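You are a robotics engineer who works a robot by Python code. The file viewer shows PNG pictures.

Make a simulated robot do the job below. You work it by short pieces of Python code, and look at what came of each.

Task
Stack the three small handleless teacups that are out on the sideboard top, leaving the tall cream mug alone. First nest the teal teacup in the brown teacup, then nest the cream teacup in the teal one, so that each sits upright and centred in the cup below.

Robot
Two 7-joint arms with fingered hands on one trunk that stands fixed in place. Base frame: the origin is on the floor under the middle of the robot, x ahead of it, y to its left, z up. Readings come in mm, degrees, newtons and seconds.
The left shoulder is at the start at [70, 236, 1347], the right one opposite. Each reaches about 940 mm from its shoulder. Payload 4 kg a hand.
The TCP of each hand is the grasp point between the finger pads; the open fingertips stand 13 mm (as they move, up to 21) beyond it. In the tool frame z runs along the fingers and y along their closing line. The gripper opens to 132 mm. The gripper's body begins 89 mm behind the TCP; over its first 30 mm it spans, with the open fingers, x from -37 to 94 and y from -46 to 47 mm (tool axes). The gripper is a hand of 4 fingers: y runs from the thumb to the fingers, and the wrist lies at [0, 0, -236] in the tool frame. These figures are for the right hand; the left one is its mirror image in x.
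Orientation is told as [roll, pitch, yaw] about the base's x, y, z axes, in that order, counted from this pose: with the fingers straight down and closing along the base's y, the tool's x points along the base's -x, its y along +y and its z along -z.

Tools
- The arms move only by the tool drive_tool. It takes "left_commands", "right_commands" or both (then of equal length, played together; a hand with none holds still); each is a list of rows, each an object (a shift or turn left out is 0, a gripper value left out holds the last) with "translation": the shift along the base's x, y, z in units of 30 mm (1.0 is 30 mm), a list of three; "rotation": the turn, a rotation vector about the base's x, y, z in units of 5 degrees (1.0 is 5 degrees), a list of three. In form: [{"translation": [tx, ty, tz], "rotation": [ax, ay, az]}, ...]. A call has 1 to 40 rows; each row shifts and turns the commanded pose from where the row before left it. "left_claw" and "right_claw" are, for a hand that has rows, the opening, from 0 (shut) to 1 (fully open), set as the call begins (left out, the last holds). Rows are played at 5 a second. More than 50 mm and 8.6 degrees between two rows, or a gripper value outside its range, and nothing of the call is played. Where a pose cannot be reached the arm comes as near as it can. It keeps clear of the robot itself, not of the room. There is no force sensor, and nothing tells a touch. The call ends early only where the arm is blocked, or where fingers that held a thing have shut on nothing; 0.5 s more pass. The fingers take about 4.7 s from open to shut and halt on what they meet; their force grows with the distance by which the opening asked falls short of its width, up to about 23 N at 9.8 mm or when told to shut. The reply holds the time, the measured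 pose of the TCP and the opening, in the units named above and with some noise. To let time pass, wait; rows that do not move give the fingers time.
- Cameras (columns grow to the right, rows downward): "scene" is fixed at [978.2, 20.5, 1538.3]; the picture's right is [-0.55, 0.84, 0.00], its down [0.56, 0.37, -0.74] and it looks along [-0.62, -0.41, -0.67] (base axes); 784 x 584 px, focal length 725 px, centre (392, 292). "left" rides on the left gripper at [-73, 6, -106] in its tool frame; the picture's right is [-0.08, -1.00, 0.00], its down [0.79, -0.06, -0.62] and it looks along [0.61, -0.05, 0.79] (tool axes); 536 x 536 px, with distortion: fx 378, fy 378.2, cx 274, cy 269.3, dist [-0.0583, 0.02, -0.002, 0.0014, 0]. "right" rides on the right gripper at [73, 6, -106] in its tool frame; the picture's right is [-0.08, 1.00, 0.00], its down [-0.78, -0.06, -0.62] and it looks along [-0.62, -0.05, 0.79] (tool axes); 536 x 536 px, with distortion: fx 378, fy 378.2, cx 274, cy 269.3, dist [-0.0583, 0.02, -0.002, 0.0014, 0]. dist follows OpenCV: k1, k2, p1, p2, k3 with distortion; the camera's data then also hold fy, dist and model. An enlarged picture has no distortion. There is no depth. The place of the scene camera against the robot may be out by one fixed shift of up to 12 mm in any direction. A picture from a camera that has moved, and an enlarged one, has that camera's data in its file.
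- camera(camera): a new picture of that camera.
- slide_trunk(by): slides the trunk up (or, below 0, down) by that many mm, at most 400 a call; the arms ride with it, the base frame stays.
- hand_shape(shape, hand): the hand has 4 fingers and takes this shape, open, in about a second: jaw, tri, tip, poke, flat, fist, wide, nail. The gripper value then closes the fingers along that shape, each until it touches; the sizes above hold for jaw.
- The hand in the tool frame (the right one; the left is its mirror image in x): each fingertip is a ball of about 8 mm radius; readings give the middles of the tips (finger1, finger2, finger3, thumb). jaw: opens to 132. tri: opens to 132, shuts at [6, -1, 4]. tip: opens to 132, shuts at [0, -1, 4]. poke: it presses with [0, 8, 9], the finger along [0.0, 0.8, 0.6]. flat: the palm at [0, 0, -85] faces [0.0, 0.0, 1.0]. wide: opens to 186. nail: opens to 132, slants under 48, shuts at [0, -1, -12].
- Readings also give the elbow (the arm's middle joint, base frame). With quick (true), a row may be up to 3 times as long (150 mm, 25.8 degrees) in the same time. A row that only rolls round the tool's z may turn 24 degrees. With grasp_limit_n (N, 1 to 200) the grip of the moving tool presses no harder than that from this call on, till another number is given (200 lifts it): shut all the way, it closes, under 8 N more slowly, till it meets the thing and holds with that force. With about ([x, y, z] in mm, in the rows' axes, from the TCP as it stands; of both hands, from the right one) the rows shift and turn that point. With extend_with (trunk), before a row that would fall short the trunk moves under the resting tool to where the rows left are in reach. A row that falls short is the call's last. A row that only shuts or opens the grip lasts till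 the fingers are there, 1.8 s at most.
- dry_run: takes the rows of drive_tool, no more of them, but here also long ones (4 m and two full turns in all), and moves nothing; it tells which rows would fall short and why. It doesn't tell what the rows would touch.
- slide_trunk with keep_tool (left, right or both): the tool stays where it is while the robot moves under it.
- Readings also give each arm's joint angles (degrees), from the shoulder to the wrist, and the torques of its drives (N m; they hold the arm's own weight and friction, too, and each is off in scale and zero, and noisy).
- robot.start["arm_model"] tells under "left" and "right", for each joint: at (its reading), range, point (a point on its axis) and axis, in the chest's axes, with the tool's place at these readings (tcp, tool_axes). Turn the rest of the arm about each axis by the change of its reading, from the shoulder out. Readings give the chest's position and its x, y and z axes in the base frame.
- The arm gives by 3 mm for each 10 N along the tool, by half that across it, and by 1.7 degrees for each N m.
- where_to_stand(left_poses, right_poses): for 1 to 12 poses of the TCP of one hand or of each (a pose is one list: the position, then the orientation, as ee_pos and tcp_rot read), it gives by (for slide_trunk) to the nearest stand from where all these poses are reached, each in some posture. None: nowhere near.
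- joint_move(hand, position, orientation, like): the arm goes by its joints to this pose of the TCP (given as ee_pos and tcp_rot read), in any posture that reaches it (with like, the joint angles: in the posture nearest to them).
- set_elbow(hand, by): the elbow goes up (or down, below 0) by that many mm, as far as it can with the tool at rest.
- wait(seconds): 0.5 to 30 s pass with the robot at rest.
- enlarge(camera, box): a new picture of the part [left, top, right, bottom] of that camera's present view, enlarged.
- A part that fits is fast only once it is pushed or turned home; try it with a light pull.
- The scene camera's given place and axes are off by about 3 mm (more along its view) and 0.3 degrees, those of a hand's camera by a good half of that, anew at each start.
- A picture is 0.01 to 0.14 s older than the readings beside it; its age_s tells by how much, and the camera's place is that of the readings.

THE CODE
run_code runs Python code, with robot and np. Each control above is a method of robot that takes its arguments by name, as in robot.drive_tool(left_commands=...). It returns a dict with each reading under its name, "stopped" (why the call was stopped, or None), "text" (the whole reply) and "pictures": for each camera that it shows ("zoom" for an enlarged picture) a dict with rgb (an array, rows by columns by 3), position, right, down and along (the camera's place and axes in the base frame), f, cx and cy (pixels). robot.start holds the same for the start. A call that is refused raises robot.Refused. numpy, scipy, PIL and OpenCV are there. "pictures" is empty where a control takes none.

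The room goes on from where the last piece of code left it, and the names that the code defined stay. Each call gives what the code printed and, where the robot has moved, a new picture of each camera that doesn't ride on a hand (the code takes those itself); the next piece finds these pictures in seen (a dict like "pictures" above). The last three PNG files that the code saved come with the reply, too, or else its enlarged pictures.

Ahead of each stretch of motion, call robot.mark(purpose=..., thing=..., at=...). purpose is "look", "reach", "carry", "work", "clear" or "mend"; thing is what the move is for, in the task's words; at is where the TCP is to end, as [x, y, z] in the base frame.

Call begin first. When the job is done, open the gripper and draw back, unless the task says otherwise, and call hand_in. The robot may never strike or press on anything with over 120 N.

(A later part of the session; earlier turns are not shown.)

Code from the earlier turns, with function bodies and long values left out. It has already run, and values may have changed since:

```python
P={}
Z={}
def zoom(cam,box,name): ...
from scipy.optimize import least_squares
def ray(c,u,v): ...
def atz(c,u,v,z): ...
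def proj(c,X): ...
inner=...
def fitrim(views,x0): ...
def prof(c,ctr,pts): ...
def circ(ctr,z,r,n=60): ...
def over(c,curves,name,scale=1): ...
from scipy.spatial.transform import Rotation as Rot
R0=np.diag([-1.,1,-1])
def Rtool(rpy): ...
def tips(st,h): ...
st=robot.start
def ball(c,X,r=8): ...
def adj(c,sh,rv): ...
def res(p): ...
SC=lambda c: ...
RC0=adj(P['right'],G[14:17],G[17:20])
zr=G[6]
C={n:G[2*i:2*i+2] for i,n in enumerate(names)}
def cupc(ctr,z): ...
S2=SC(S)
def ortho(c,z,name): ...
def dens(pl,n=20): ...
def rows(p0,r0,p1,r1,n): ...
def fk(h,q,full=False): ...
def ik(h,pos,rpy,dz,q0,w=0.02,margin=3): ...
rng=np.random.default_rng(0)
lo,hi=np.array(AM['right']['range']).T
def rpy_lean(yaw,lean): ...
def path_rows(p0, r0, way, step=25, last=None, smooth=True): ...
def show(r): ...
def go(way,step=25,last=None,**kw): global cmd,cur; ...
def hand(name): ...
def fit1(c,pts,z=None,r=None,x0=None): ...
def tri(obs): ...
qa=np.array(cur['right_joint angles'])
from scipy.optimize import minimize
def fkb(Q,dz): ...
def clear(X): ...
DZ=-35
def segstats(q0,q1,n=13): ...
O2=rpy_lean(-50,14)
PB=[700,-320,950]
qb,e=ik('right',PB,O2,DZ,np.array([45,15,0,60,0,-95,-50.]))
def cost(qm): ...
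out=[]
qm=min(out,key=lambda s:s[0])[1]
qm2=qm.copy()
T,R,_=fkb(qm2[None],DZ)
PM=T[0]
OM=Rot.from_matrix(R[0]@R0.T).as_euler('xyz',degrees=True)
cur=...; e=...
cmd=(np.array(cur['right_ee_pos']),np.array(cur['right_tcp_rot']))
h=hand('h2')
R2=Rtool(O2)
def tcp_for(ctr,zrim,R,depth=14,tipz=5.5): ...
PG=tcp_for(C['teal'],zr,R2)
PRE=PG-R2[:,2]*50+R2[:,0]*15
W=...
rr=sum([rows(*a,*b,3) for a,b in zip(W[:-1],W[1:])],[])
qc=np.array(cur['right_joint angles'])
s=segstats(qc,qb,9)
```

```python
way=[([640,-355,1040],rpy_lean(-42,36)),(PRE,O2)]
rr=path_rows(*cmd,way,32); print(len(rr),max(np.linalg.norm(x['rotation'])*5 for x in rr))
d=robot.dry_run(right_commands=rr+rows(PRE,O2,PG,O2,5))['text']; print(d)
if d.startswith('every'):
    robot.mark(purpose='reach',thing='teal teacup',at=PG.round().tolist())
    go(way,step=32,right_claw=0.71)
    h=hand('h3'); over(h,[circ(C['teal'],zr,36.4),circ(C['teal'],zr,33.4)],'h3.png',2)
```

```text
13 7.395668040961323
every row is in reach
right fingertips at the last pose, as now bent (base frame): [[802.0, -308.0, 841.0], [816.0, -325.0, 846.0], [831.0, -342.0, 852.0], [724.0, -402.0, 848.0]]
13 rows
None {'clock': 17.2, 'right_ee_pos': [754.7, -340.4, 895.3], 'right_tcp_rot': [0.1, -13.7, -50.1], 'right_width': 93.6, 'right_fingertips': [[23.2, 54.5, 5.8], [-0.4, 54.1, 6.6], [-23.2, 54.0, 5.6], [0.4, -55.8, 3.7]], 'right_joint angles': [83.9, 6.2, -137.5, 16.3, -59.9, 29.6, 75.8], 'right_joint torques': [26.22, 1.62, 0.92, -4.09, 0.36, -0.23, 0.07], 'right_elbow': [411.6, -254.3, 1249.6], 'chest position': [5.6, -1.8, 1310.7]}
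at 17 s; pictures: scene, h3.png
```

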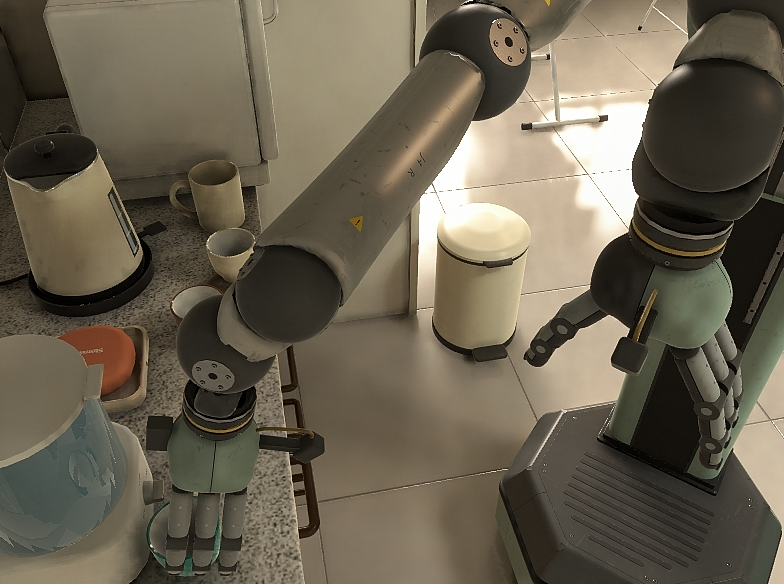

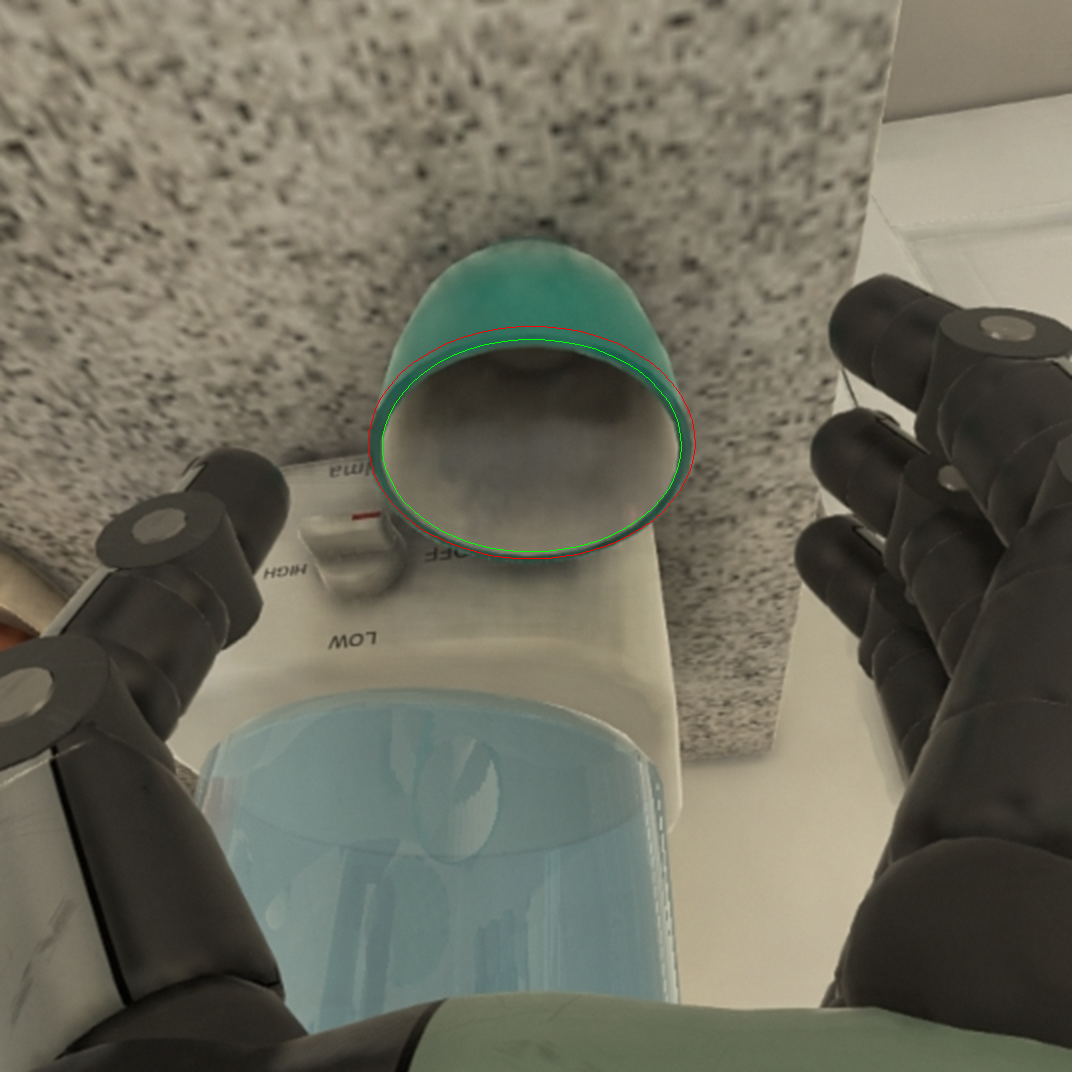

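```python
from scipy.ndimage import map_coordinates, gaussian_filter
zoom('right',[175,110,360,295],'r_teal3')
zoom('scene',[40,340,340,583],'s_gap')
print('tab',[atz(S2,*uv,1027).round() for uv in [(103,365),(100,397)]], tri([(S2,(100,397)),(RC0,(324,428))]))
sc=SC(seen['scene']); pc=np.array(cur['right_ee_pos']); Rc=Rtool(cur['right_tcp_rot'])
for uv in [(147,417),(146,449),(170,417),(168,450)]:
    d=ray(sc,*uv)
    print(uv,[ (Rc.T@(sc['position']+d*((pc+Rc[:,1]*yy-sc['position'])@Rc[:,1])/(d@Rc[:,1])-pc)).round() for yy in [-15,15]])
cmd=(pc,np.array(cur['right_tcp_rot']))
W=[cmd,(PG,O2),(PRE,O2),([640,-440,945],O2),([517,-592,945],O2),([517,-592,882],O2),([517,-592,925],O2),([394,-645,910],O2),([394,-645,852],O2),([420,-635,962],O2),([517,-592,962],O2)]
rr=sum([rows(*a,*b,4) for a,b in zip(W[:-1],W[1:])],[])
print(robot.dry_run(right_commands=rr)['text'])
```

```text
tab [array([ 741., -452., 1027.]), array([ 769., -424., 1027.])] (array([ 771.14, -422.48, 1031.94]), [np.float64(2.7), np.float64(2.7)])
(147, 417) [array([ -58.,  -15., -121.]), array([ -55.,   15., -159.])]
(146, 449) [array([-58., -15., -75.]), array([ -55.,   15., -116.])]
(170, 417) [array([ -39.,  -15., -123.]), array([ -38.,   15., -160.])]
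(168, 450) [array([-39., -15., -75.]), array([ -37.,   15., -116.])]
right hand would fall short: row 2, 3, 4 (row 2: joint 3 at its end (1 is at the shoulder); short by 12.0 mm and 0.0 degrees; another posture of the arm reaches the last pose; with extend_with the robot looks for a place from which the rows are in reach)
right fingertips at the last pose, as now bent (base frame): [[544.0, -542.0, 952.0], [558.0, -559.0, 958.0], [572.0, -576.0, 963.0], [473.0, -629.0, 959.0]]
at 17 s; pictures: scene, r_teal3.png, s_gap.png
```

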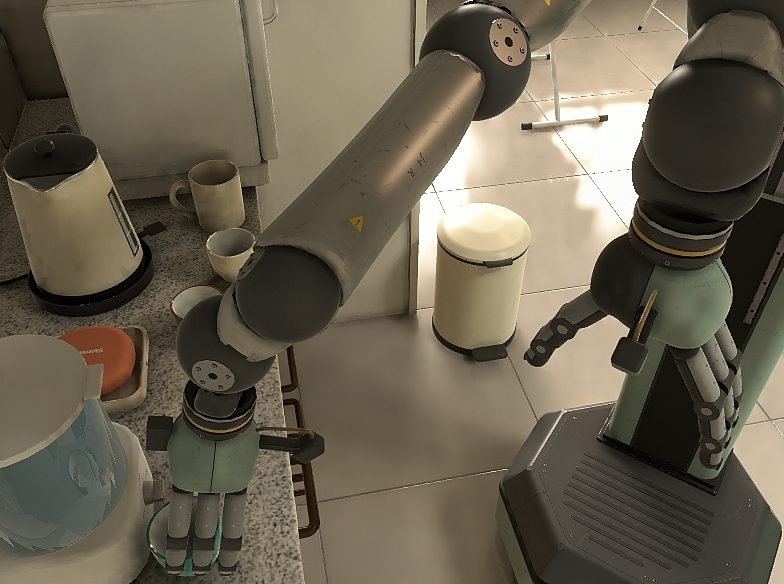

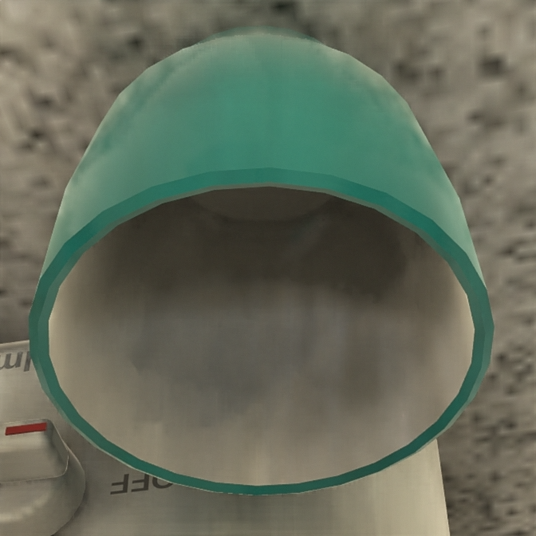

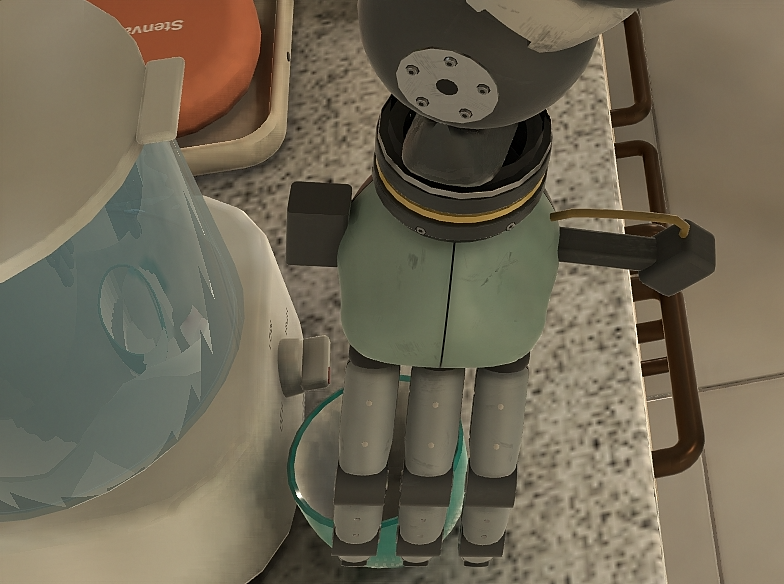

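```python
inner['r_teal3']=[(49,325),(62,280),(115,229),(180,197),(265,186),(340,195),(405,225),(455,275),(474,325),(463,385),(420,438),(345,474),(265,486),(180,475),(105,439),(60,385)]
print(fit1(Z['r_teal3'],inner['r_teal3'],z=zr),fit1(Z['r_teal3'],inner['r_teal3'],r=33.35))
for dz in [0,42]:
  for yaw in [-50,-46]:
    for lean in [14,16,18,20,22]:
        o=rpy_lean(yaw,lean); pg=tcp_for([769.7,-365],860.5,Rtool(o),13.5)+[0,0,dz]
        print(dz,yaw,lean,robot.dry_run(right_commands=rows(*cmd,pg,o,5))['text'].split('\n')[0][:130])
```

```text
(array([ 770.12, -366.3 ,   33.49]), np.float64(0.14)) (array([ 769.83, -365.89,  861.79]), np.float64(0.14))
0 -50 14 right hand would fall short: row 2, 3, 4, 5 (row 2: joint 3 at its end (1 is at the shoulder); short by 8.0 mm and 0.0 degrees; an
0 -50 16 right hand would fall short: row 3, 4, 5 (row 3: joint 3 at its end (1 is at the shoulder); short by 12.0 mm and 1.0 degrees; anot
0 -50 18 right hand would fall short: row 3, 5 (row 3: joint 3 at its end (1 is at the shoulder); short by 8.0 mm and 1.0 degrees; another 
0 -50 20 right hand would fall short: row 5 (row 5: joint 3 at its end (1 is at the shoulder); short by 12.0 mm and 1.0 degrees; another po
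0 -50 22 every row is in reach
0 -46 14 right hand would fall short: row 2, 3, 4, 5 (row 2: joint 3 at its end (1 is at the shoulder); short by 5.0 mm and 0.0 degrees; an
0 -46 16 right hand would fall short: row 3, 5 (row 3: joint 3 at its end (1 is at the shoulder); short by 10.0 mm and 1.0 degrees; another
0 -46 18 right hand would fall short: row 5 (row 5: joint 3 at its end (1 is at the shoulder); short by 11.0 mm and 1.0 degrees; another po
0 -46 20 every row is in reach
0 -46 22 every row is in reach
42 -50 14 right hand would fall short: row 3, 5 (row 3: joint 3 at its end (1 is at the shoulder); short by 7.0 mm and 0.0 degrees; another 
42 -50 16 right hand would fall short: row 4 (row 4: joint 3 at its end (1 is at the shoulder); short by 7.0 mm and 1.0 degrees; another pos
42 -50 18 every row is in reach
42 -50 20 every row is in reach
42 -50 22 every row is in reach
42 -46 14 right hand would fall short: row 4 (row 4: joint 3 at its end (1 is at the shoulder); short by 8.0 mm and 1.0 degrees; another pos
42 -46 16 every row is in reach
42 -46 18 every row is in reach
42 -46 20 every row is in reach
42 -46 22 every row is in reach
at 17 s; pictures: scene
```

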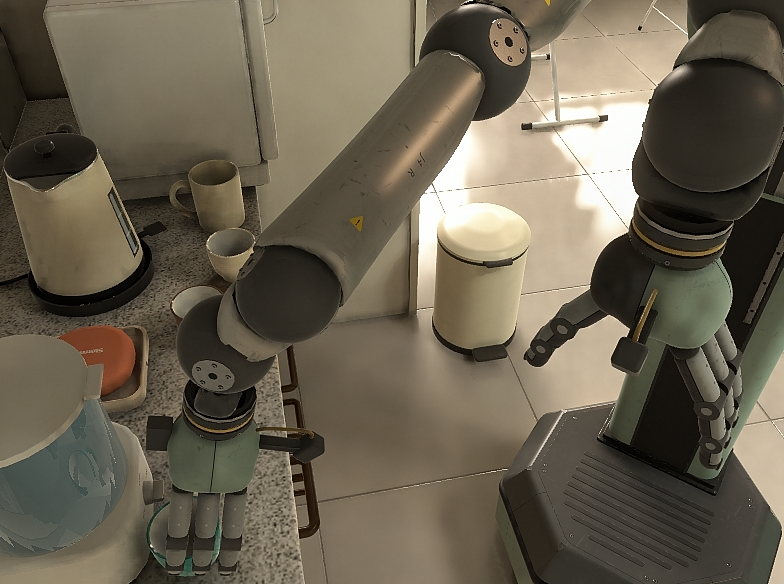

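```python
C['teal']=np.array([769.8,-365.7])
O3=rpy_lean(-48,18); R3=Rtool(O3); PG=tcp_for(C['teal'],861.3,R3,13.5); print(PG)
robot.mark(purpose='reach',thing='teal teacup',at=PG.round().tolist())
cur=robot.slide_trunk(by=-41); show(cur)
cmd=(np.array(cur['right_ee_pos']),np.array(cur['right_tcp_rot']))
d=robot.dry_run(right_commands=path_rows(*cmd,[(PG,O3)],12))['text']; print(d)
if d.startswith('every'):
    go([(PG,O3)],step=12)
    h=hand('h4'); over(h,[circ(C['teal'],zr,36.4),circ(C['teal'],zr,33.4)],'h4.png',2); print(tips(cur,'right'))
```

```text
[ 769.41 -363.77  853.03]
None {'clock': 18.3, 'right_ee_pos': [756.1, -339.9, 854.4], 'right_tcp_rot': [0.1, -13.8, -50.1], 'right_width': 93.6, 'right_fingertips': [[23.2, 54.5, 5.8], [-0.4, 54.1, 6.6], [-23.2, 54.0, 5.6], [0.4, -55.8, 3.7]], 'right_joint angles': [84.1, 6.3, -138.4, 16.9, -59.4, 30.1, 76.7], 'right_joint torques': [25.21, 1.44, 0.32, -5.1, 0.38, -0.11, 0.14], 'right_elbow': [416.3, -250.6, 1210.1], 'chest position': [4.9, -0.5, 1269.9]}
every row is in reach
right fingertips at the last pose, as now bent (base frame): [[793.0, -313.0, 840.0], [807.0, -329.0, 848.0], [822.0, -345.0, 855.0], [725.0, -402.0, 849.0]]
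4 rows
None {'clock': 19.7, 'right_ee_pos': [769.9, -363.4, 853.4], 'right_tcp_rot': [0.1, -18.1, -47.9], 'right_width': 93.6, 'right_fingertips': [[23.2, 54.5, 5.8], [-0.4, 54.1, 6.6], [-23.2, 54.0, 5.6], [0.4, -55.8, 3.7]], 'right_joint angles': [83.0, 7.3, -138.1, 15.8, -56.7, 26.1, 74.2], 'right_joint torques': [26.19, 0.73, 0.95, -4.88, 0.34, -0.35, 0.06], 'right_elbow': [412.6, -257.0, 1208.2], 'chest position': [5.2, 0.0, 1270.8]}
[[ 796.75 -311.81  840.77]
 [ 811.66 -328.9   847.34]
 [ 825.9  -344.82  855.37]
 [ 729.04 -401.4   849.67]]
at 20 s; pictures: scene, h4.png
```

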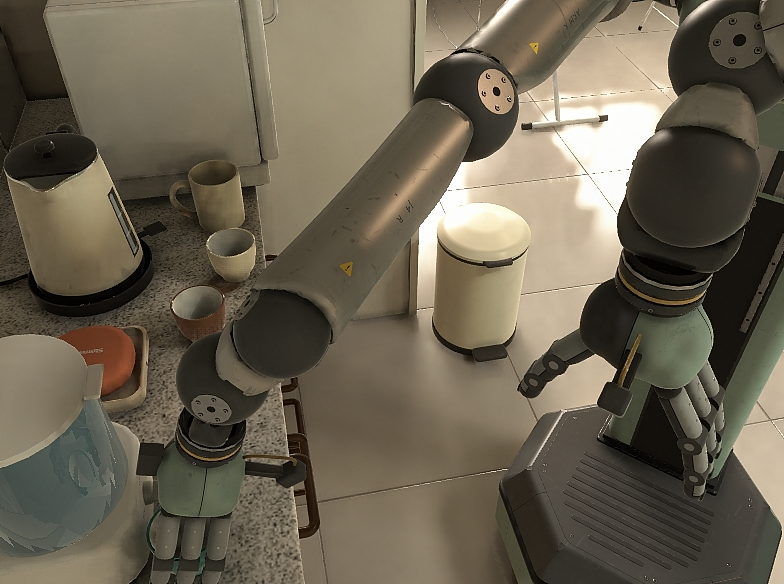

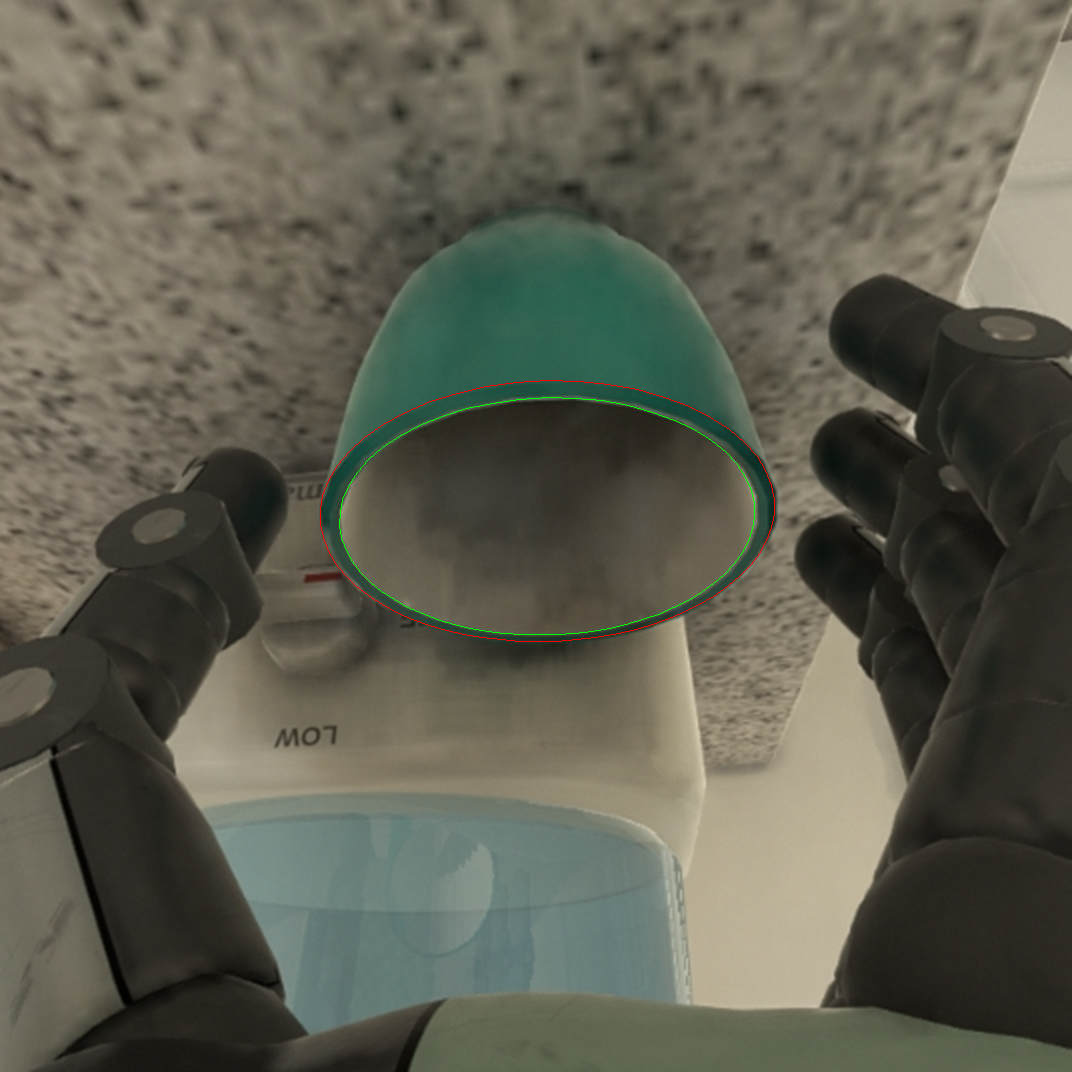

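```python
ZR=[dict(translation=[0,0,0],rotation=[0,0,0])]
cur=robot.drive_tool(right_commands=ZR,right_claw=0.0,grasp_limit_n=8); show(cur); print(cur['text'][:300])
h=hand('h5'); over(h,[circ(C['teal'],zr,36.4),circ(C['teal'],zr,33.4)],'h5.png',2); print(tips(cur,'right'))
```

```text
None {'clock': 22.6, 'right_ee_pos': [769.9, -363.4, 852.9], 'right_tcp_rot': [0.1, -18.1, -47.9], 'right_width': 59.8, 'right_fingertips': [[23.5, 33.0, 4.2], [-0.4, 39.5, 4.9], [-23.0, 32.5, 4.9], [0.6, -42.6, 3.9]], 'right_joint angles': [83.0, 7.2, -138.0, 15.8, -56.7, 26.1, 74.2], 'right_joint torques': [26.1, 1.44, 1.14, -4.84, 0.39, -0.26, 0.11], 'right_elbow': [412.6, -257.0, 1208.2], 'chest position': [5.4, -0.1, 1270.8]}
clock: 22.6
left_ee_pos: [561.4, -27.2, 1045.0]
left_tcp_rot: [0.2, 0.1, 0.0]
left_width: 132.0
left_shape: jaw
left_fingertips: [[-22.6, 73.4, 5.0], [-0.8, 73.8, 5.4], [23.3, 73.6, 4.4], [-0.1, -76.1, 3.9]]
left_joint angles: [122.6, -2.1, -124.2, 81.3, -59.6, 37.1, -96.4]
left_joint torques: [21.3
[[ 780.28 -325.65  841.66]
 [ 800.48 -338.31  848.43]
 [ 809.69 -358.94  855.44]
 [ 738.74 -392.45  848.94]]
at 23 s; pictures: scene, h5.png
```

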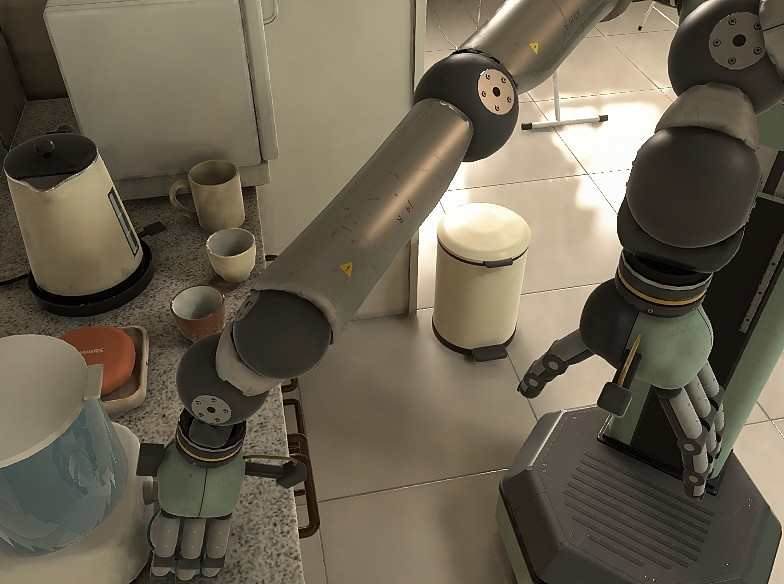

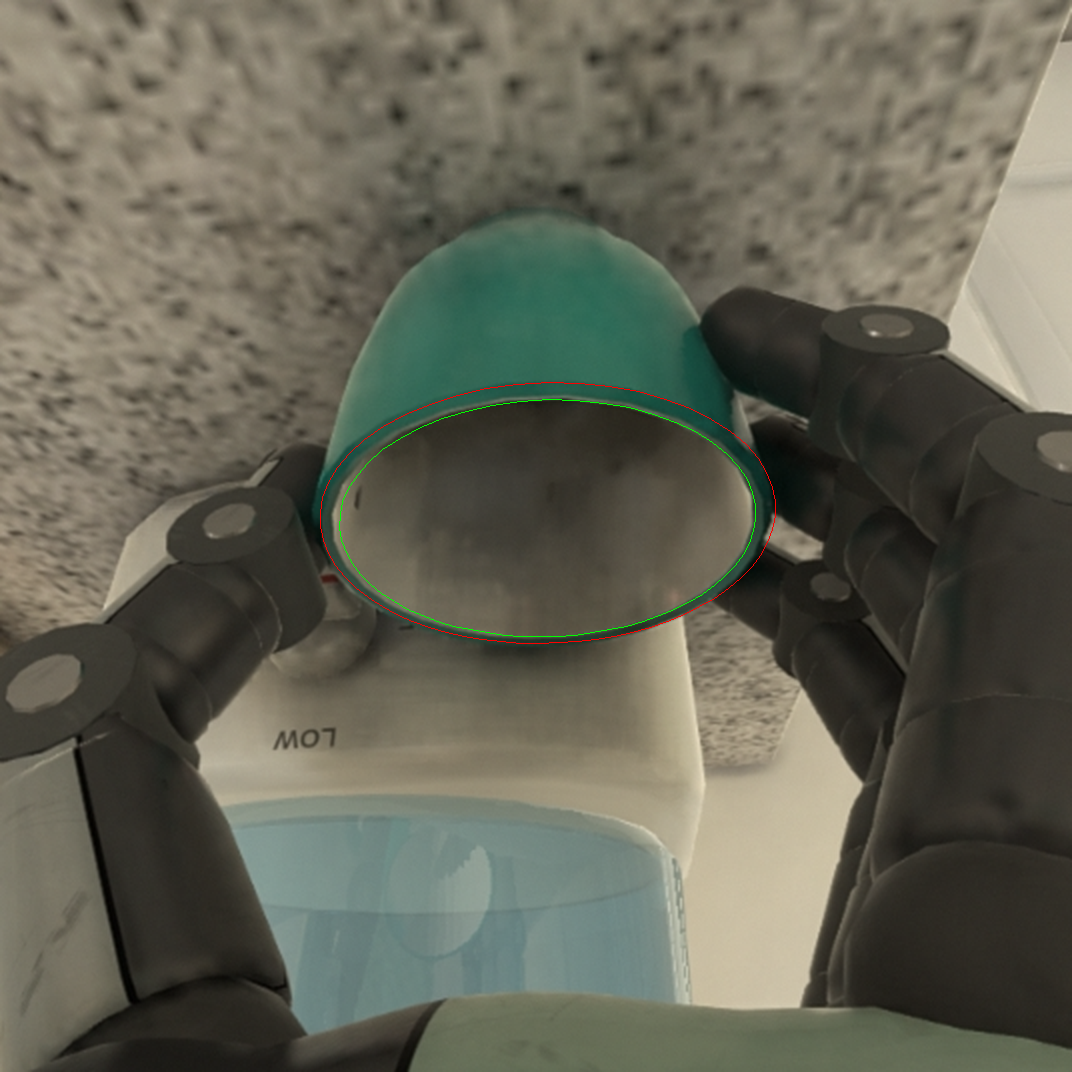

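```python
z=zoom('scene',[148,215,281,352],'s_b2'); over(SC(z),[circ(C['brown'],zr,36.4),circ(C['cream'],zr,36.4)],'s_b2.png')
zoom('right',[140,90,405,335],'r_held0')
cmd=(np.array([769.9,-363.4,853.1]),O3)
OFF=cmd[0]-np.r_[769.2,-366.2,861.3]; print(OFF)
PA=np.r_[C['brown'],zr+78]+OFF; PP=np.r_[C['brown'],zr+30]+OFF
way=[([750,-347,890],O3),([690,-393,935],O3),(PA,O3)]
rr=path_rows(*cmd,way,28); print(len(rr))
print(robot.dry_run(right_commands=rr+rows(PA,O3,PP,O3,5))['text'])
```

```text
[ 0.7  2.8 -8.2]
16
every row is in reach
right fingertips at the last pose, as now bent (base frame): [[525.0, -552.0, 871.0], [544.0, -564.0, 879.0], [554.0, -585.0, 886.0], [483.0, -619.0, 879.0]]
at 23 s; pictures: scene, s_b2.png, r_held0.png
```

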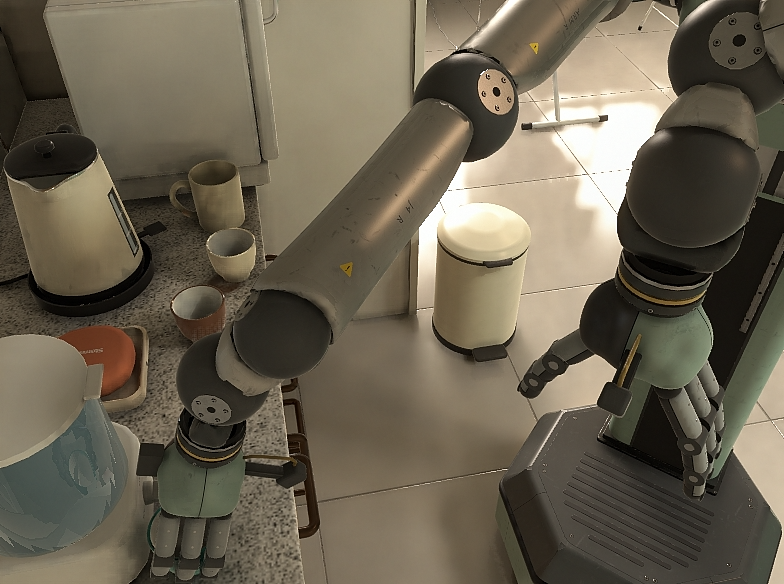

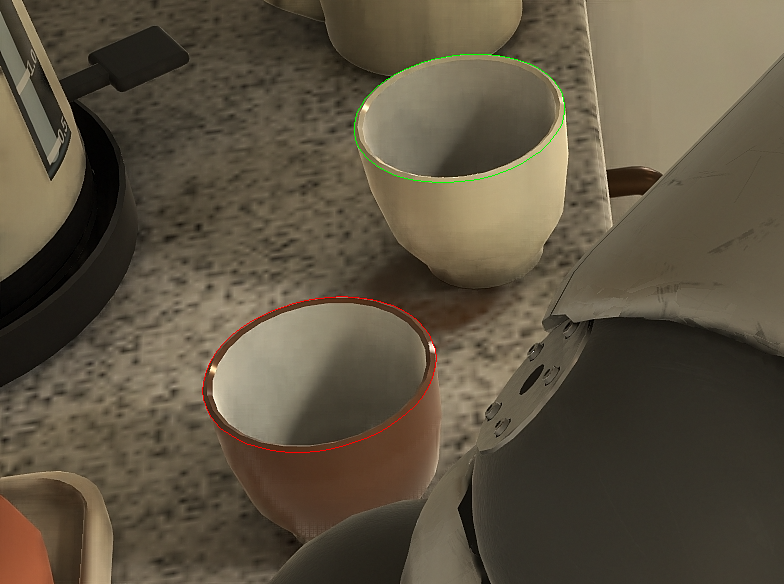

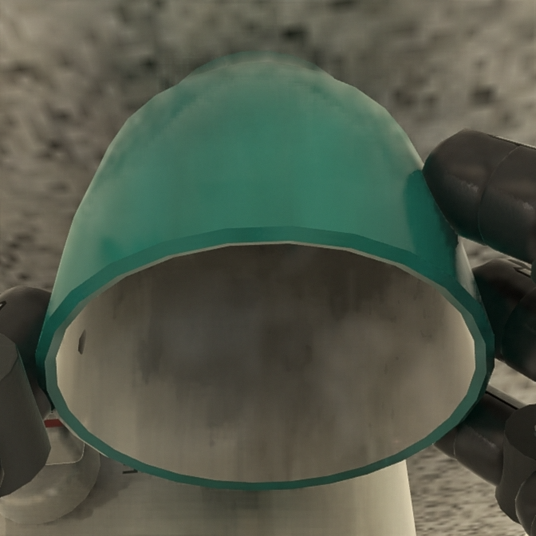

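```python
robot.mark(purpose='carry',thing='teal teacup',at=PP.round().tolist())
way=[([765,-359,870],O3),([746,-350,900],O3),([690,-393,937],O3),(PA+[0,0,2],O3)]
go(way,step=28)
h=hand('h6'); over(h,[circ(C['brown'],zr,36.4),circ(C['brown'],zr,33.4),circ(np.array(cur['right_ee_pos'])-OFF,cur['right_ee_pos'][2]-OFF[2],33.4)],'h6.png',2)
z=zoom('scene',[120,200,280,355],'s_b3'); over(SC(z),[circ(C['brown'],zr,36.4),circ(C['brown'],zr+80,36.4),circ(C['brown'],zr+80-61.5,21)],'s_b3.png')
```

```text
16 rows
None {'clock': 26.2, 'right_ee_pos': [513.5, -589.8, 934.9], 'right_tcp_rot': [0.4, -18.1, -48.0], 'right_width': 59.8, 'right_fingertips': [[23.5, 33.0, 4.2], [-0.4, 39.5, 4.9], [-23.0, 32.5, 4.9], [0.6, -42.6, 3.9]], 'right_joint angles': [105.3, 77.8, -114.8, 92.7, -71.2, -13.3, 61.4], 'right_joint torques': [12.38, -4.47, 8.32, -1.25, 0.47, -0.2, 0.13], 'right_elbow': [171.0, -568.2, 1286.2], 'chest position': [5.5, -2.8, 1272.7]}
at 26 s; pictures: scene, h6.png, s_b3.png
```

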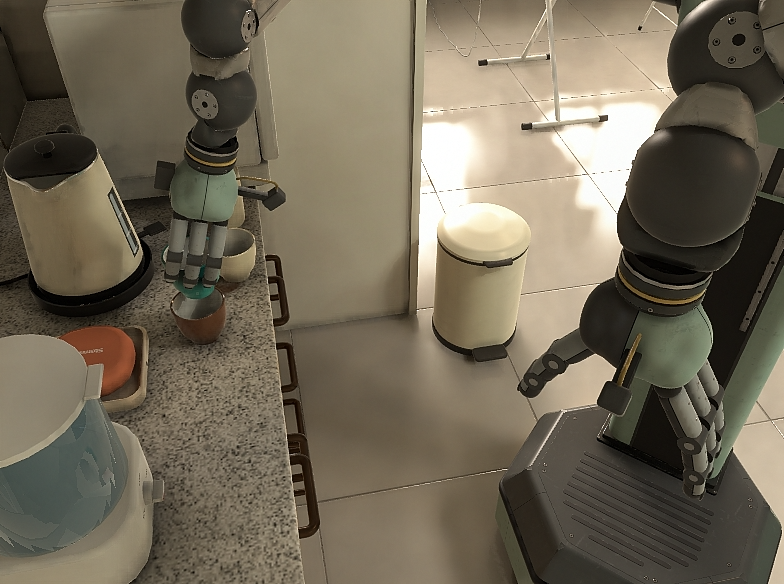

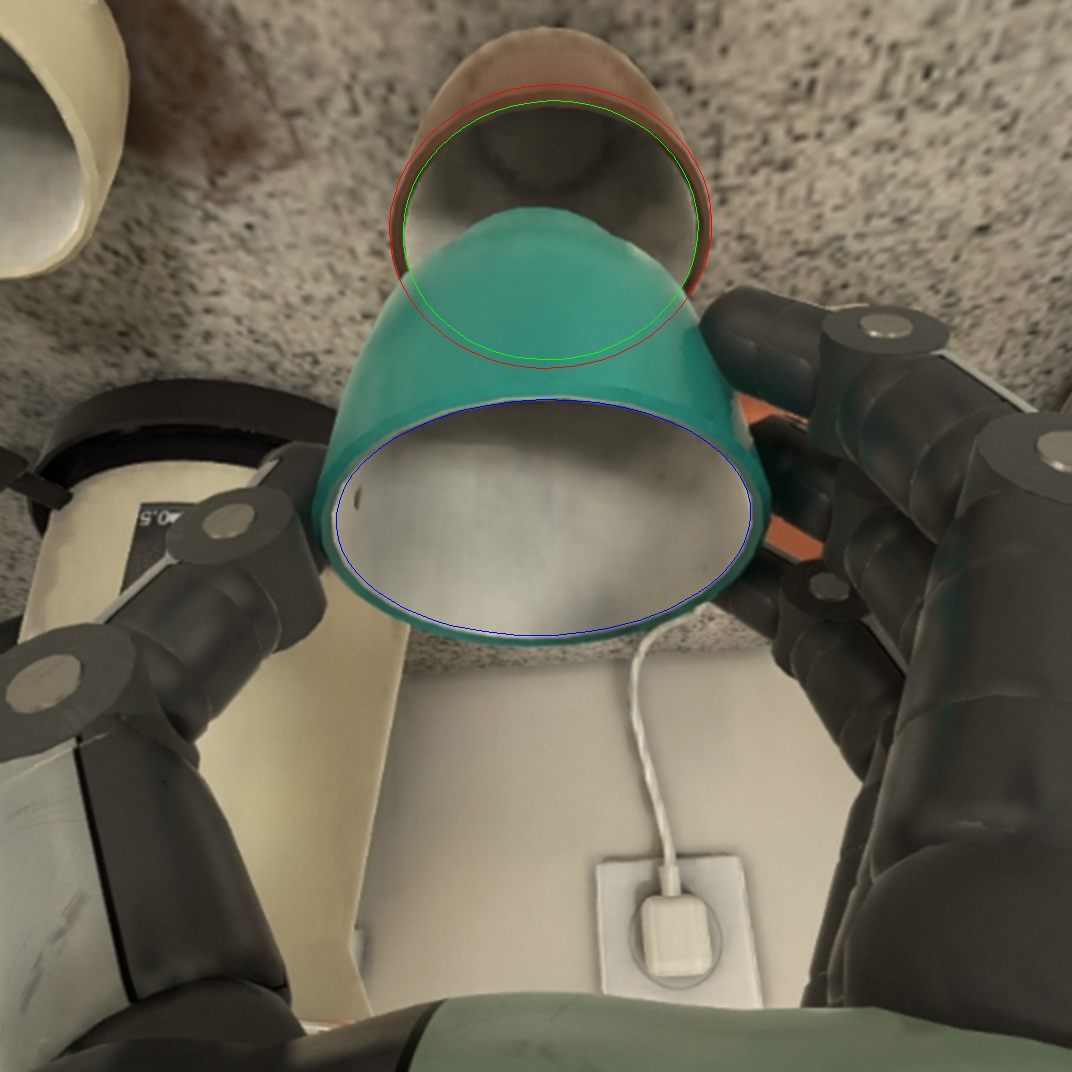

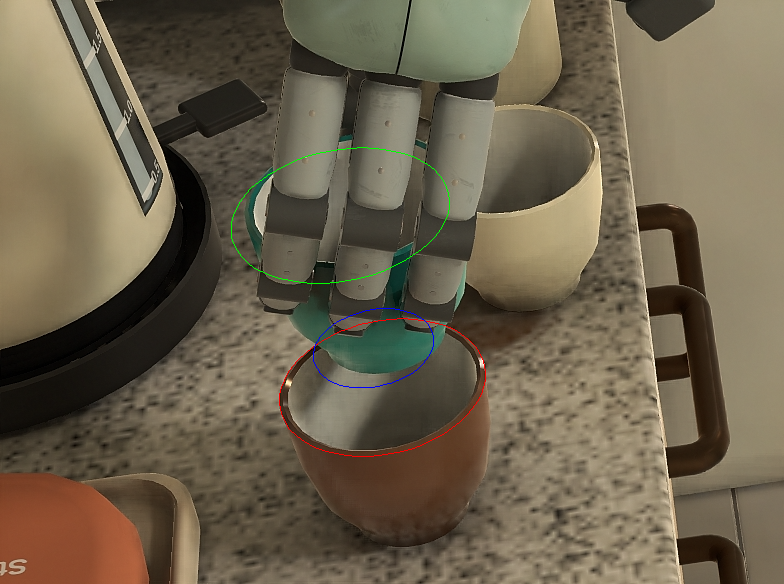

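```python
def edgefit(c,ctr,z,r=33.35,ang=(0,360),w=2.0,free='xy',n=90,name=None):
    img=gaussian_filter(c['rgb'].astype(float),(1,1,0)); p=np.r_[ctr[:2],z].astype(float)
    chroma=img/(img.sum(2,keepdims=True)+20)
    for it in range(3):
        pts=[]
        for a in np.radians(np.linspace(*ang,n)):
            rs=r+np.linspace(-w,w,41); X=np.c_[p[0]+rs*np.cos(a),p[1]+rs*np.sin(a),np.full(41,p[2])]; uv=proj(c,X)
            if uv.min()<2 or uv[:,0].max()>img.shape[1]-3 or uv[:,1].max()>img.shape[0]-3: continue
            pr=np.c_[[map_coordinates(chroma[...,k],[uv[:,1],uv[:,0]],order=1) for k in range(3)]].T
            g=np.linalg.norm(np.gradient(pr,axis=0),axis=1); i=g.argmax()
            if 0<i<40: pts.append(uv[i])
        D=np.array([ray(c,*uv) for uv in pts]); o=np.array(c['position'])
        def res(q):
            zz=q[2] if free=='xyz' else z; X=o+D*((zz-o[2])/D[:,2])[:,None]; return np.hypot(X[:,0]-q[0],X[:,1]-q[1])-r
        s=least_squares(res,p,loss='cauchy',f_scale=0.3); p=s.x; w=max(1.2,w*0.7)
    if name: over(c,[circ(p,p[2],r)],name)
    return p,np.median(np.abs(s.fun)).round(2),len(pts)
z=zoom('right',[110,10,435,335],'r_h6'); pc=np.array(cur['right_ee_pos'])
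pt=edgefit(z,pc-OFF,pc[2]-OFF[2]); print('teal',pt,edgefit(z,pc-OFF,pc[2]-OFF[2],free='xyz'))
pb=edgefit(z,C['brown'],zr,ang=(25,240)); print('brown',pb,edgefit(z,C['brown'],zr,ang=(25,240),free='xyz'))
z0=Z['r_held0']; print('held0',edgefit(z0,C['teal'],zr),edgefit(z0,C['teal'],zr,free='xyz'))
over(z,[circ(pt[0],pt[0][2],33.35),circ(pb[0],zr,33.35)],'o1.png',2)
```

```text
teal (array([ 512.53, -591.65,  943.1 ]), np.float64(0.31), 51) (array([ 510.38, -590.16,  945.57]), np.float64(0.17), 89)
brown (array([ 517.02, -592.25,  861.31]), np.float64(0.16), 86) (array([ 516.94, -592.2 ,  861.53]), np.float64(0.17), 87)
held0 (array([ 769.47, -367.15,  861.31]), np.float64(0.32), 77) (array([ 767.3 , -364.22,  863.04]), np.float64(0.2), 87)
at 26 s; pictures: r_h6.png, o1.png
```

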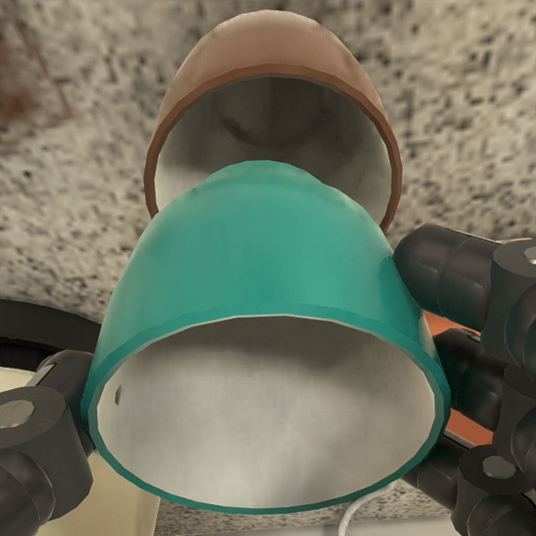

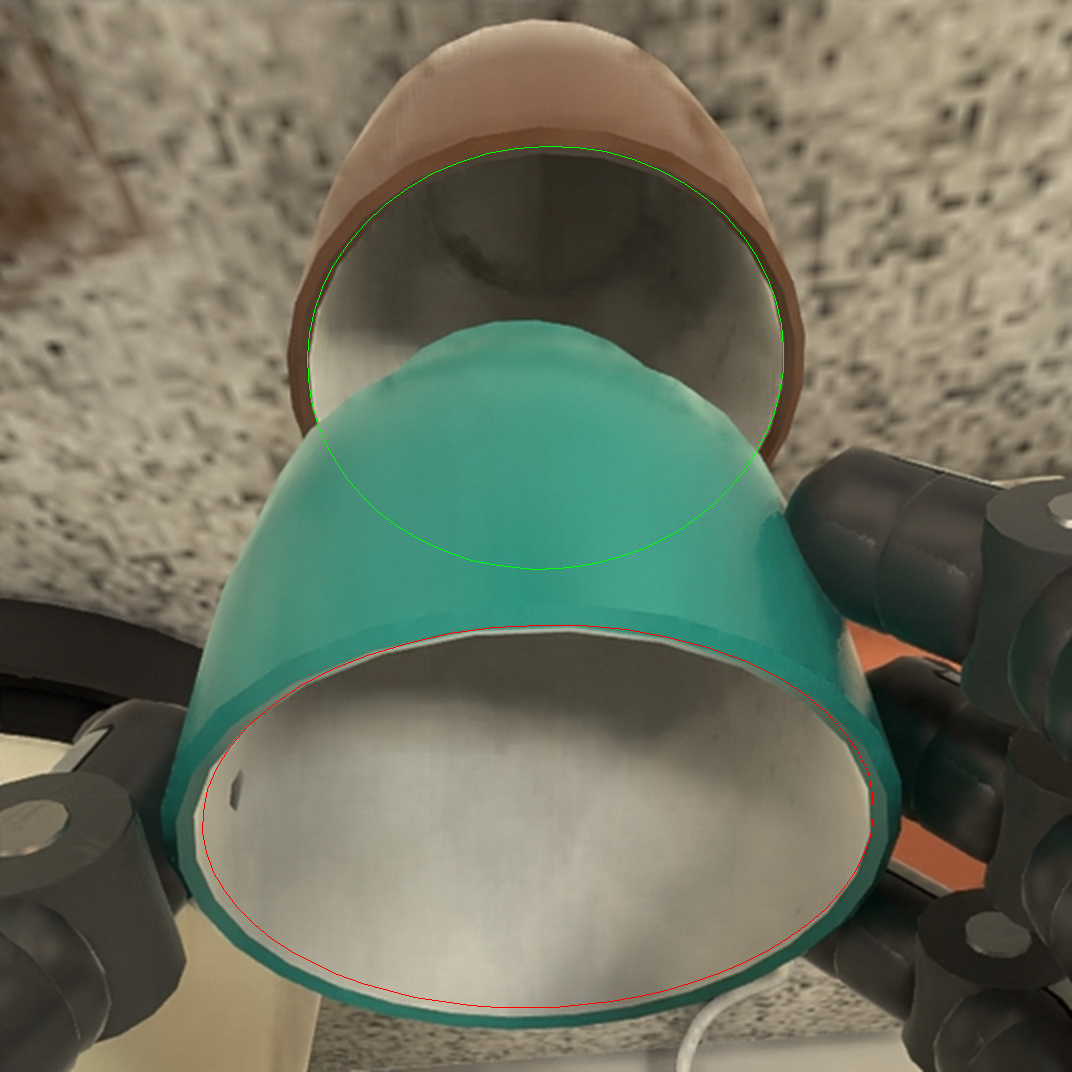

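```python
cmd=(pc,np.array(cur['right_tcp_rot']))
OFF=pc-np.array([512.3,-592.3,943.3]); C['brown']=np.array([517.0,-592.2])
go([(np.r_[C['brown'],zr+60]+OFF,O3),(np.r_[C['brown'],zr+37]+OFF,O3)],step=12,last=4)
z=zoom('right',[110,30,435,355],'r_h7'); pc=np.array(cur['right_ee_pos'])
pt=edgefit(z,pc-OFF,pc[2]-OFF[2],r=33.9); print('teal',pt)
over(z,[circ(pt[0],pt[0][2],33.9),circ(C['brown'],zr,33.35),circ(C['brown'],zr,36.4)],'o1.png',2)
z=zoom('scene',[143,262,253,352],'s_b4'); over(SC(z),[circ(C['brown'],zr,36.4),circ(C['brown'],zr+37,36.4)],'s_b4.png')
```

```text
6 rows
None {'clock': 27.8, 'right_ee_pos': [518.9, -589.9, 887.2], 'right_tcp_rot': [-0.4, -17.9, -47.7], 'right_width': 59.8, 'right_fingertips': [[23.5, 33.0, 4.2], [-0.4, 39.5, 4.9], [-23.0, 32.5, 4.9], [0.6, -42.6, 3.9]], 'right_joint angles': [98.8, 75.0, -116.2, 89.3, -64.0, -13.6, 61.2], 'right_joint torques': [13.75, -2.26, 7.74, -1.08, 0.68, -0.33, 0.17], 'right_elbow': [188.9, -564.0, 1276.4], 'chest position': [6.0, -2.6, 1272.7]}
teal (array([ 517.97, -592.94,  895.6 ]), np.float64(0.49), 70)
at 28 s; pictures: scene, r_h7.png, o1.png, s_b4.png
```

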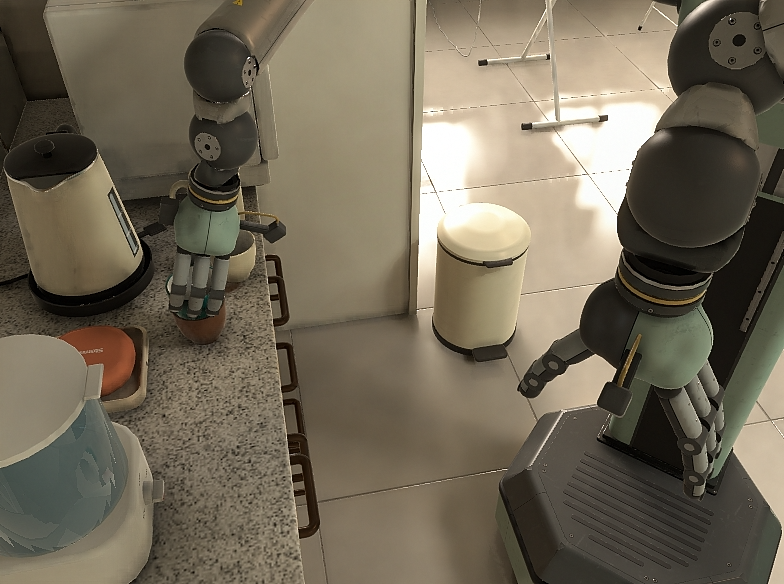

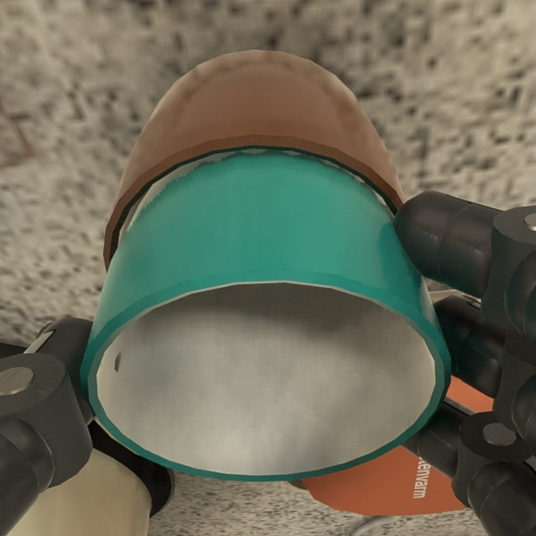

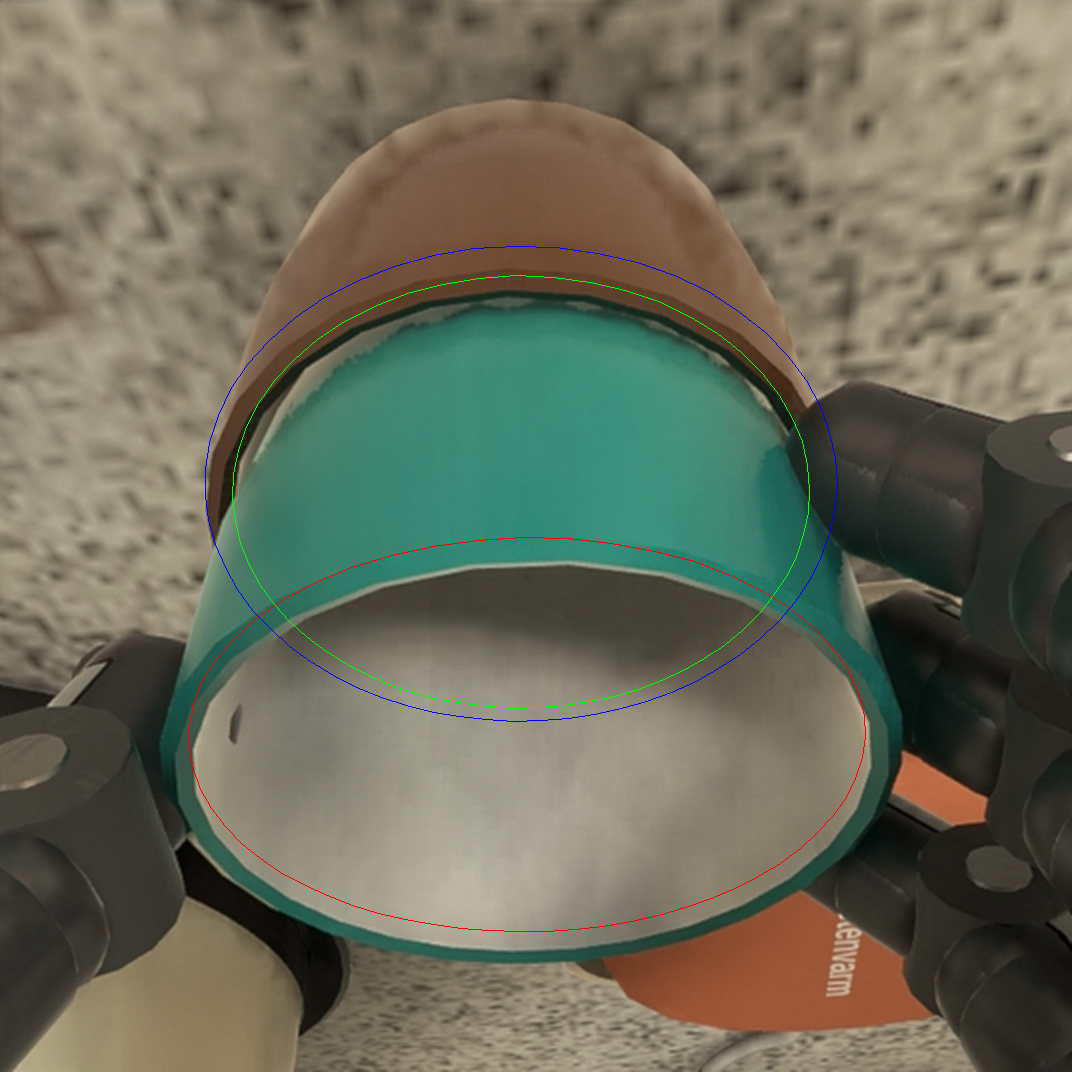

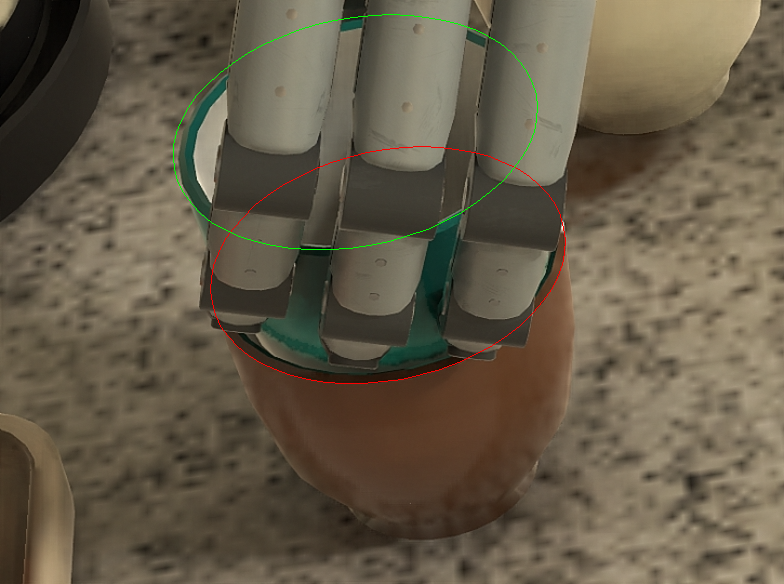

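```python
r=robot.camera(camera='right'); print([k for k in r.keys()]); c=r['pictures']['right']
def camR(c): return np.array([c['right'],c['down'],c['along']]).T
Rs0=Rtool(st['right_tcp_rot']); RCT=Rs0.T@camR(P['right']); TCT=Rs0.T@(P['right']['position']-np.array(st['right_ee_pos'])); print(TCT)
def tcp_from_cam(c):
    R=Rot.from_matrix(camR(c)@RCT.T).as_matrix(); return np.array(c['position'])-R@TCT, Rot.from_matrix(R@R0.T).as_euler('xyz',degrees=True)
for k in [P['h5'],P['h6'],Z['r_h6'],Z['r_h7'],c]: print(tcp_from_cam(k))
```

```text
['stopped', 'text', 'taken', 'pictures']
[  72.99    4.26 -106.77]
(array([ 770.57, -364.06,  850.64]), array([  0.25, -18.02, -47.9 ]))
(array([ 513.94, -590.29,  932.84]), array([  0.35, -18.08, -47.99]))
(array([ 513.94, -590.29,  932.84]), array([  0.35, -18.08, -47.99]))
(array([ 519.94, -590.71,  887.31]), array([ -0.28, -17.87, -47.94]))
(array([ 519.94, -590.71,  887.31]), array([ -0.28, -17.87, -47.94]))
at 28 s; pictures: none, as the robot has not moved
```

```python
z=zoom('right',[110,30,435,355],'r_h7')
tc=camR(Z['r_h6']).T@(np.array([512.3,-592.3,943.3])-Z['r_h6']['position'])
tw=camR(z)@tc+z['position']; print('teal',tw)
pb=edgefit(z,C['brown']+[1.5,-1.5],zr,ang=(90,215),r=33.6); print(pb,edgefit(z,pb[0],zr,ang=(90,215),r=33.6,free='xyz'))
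over(z,[circ(tw,tw[2],33.9),circ(pb[0],zr,33.6),circ(pb[0],zr,36.4),circ(pb[0],zr-41.5,31)],'o1.png',2)
z=zoom('scene',[143,262,253,352],'s_b4')
```

```text
teal [ 518.4  -592.66  897.81]
(array([ 517.9 , -593.81,  861.31]), np.float64(0.12), 86) (array([ 516.64, -591.86,  864.92]), np.float64(0.08), 87)
at 28 s; pictures: r_h7.png, o1.png, s_b4.png
```

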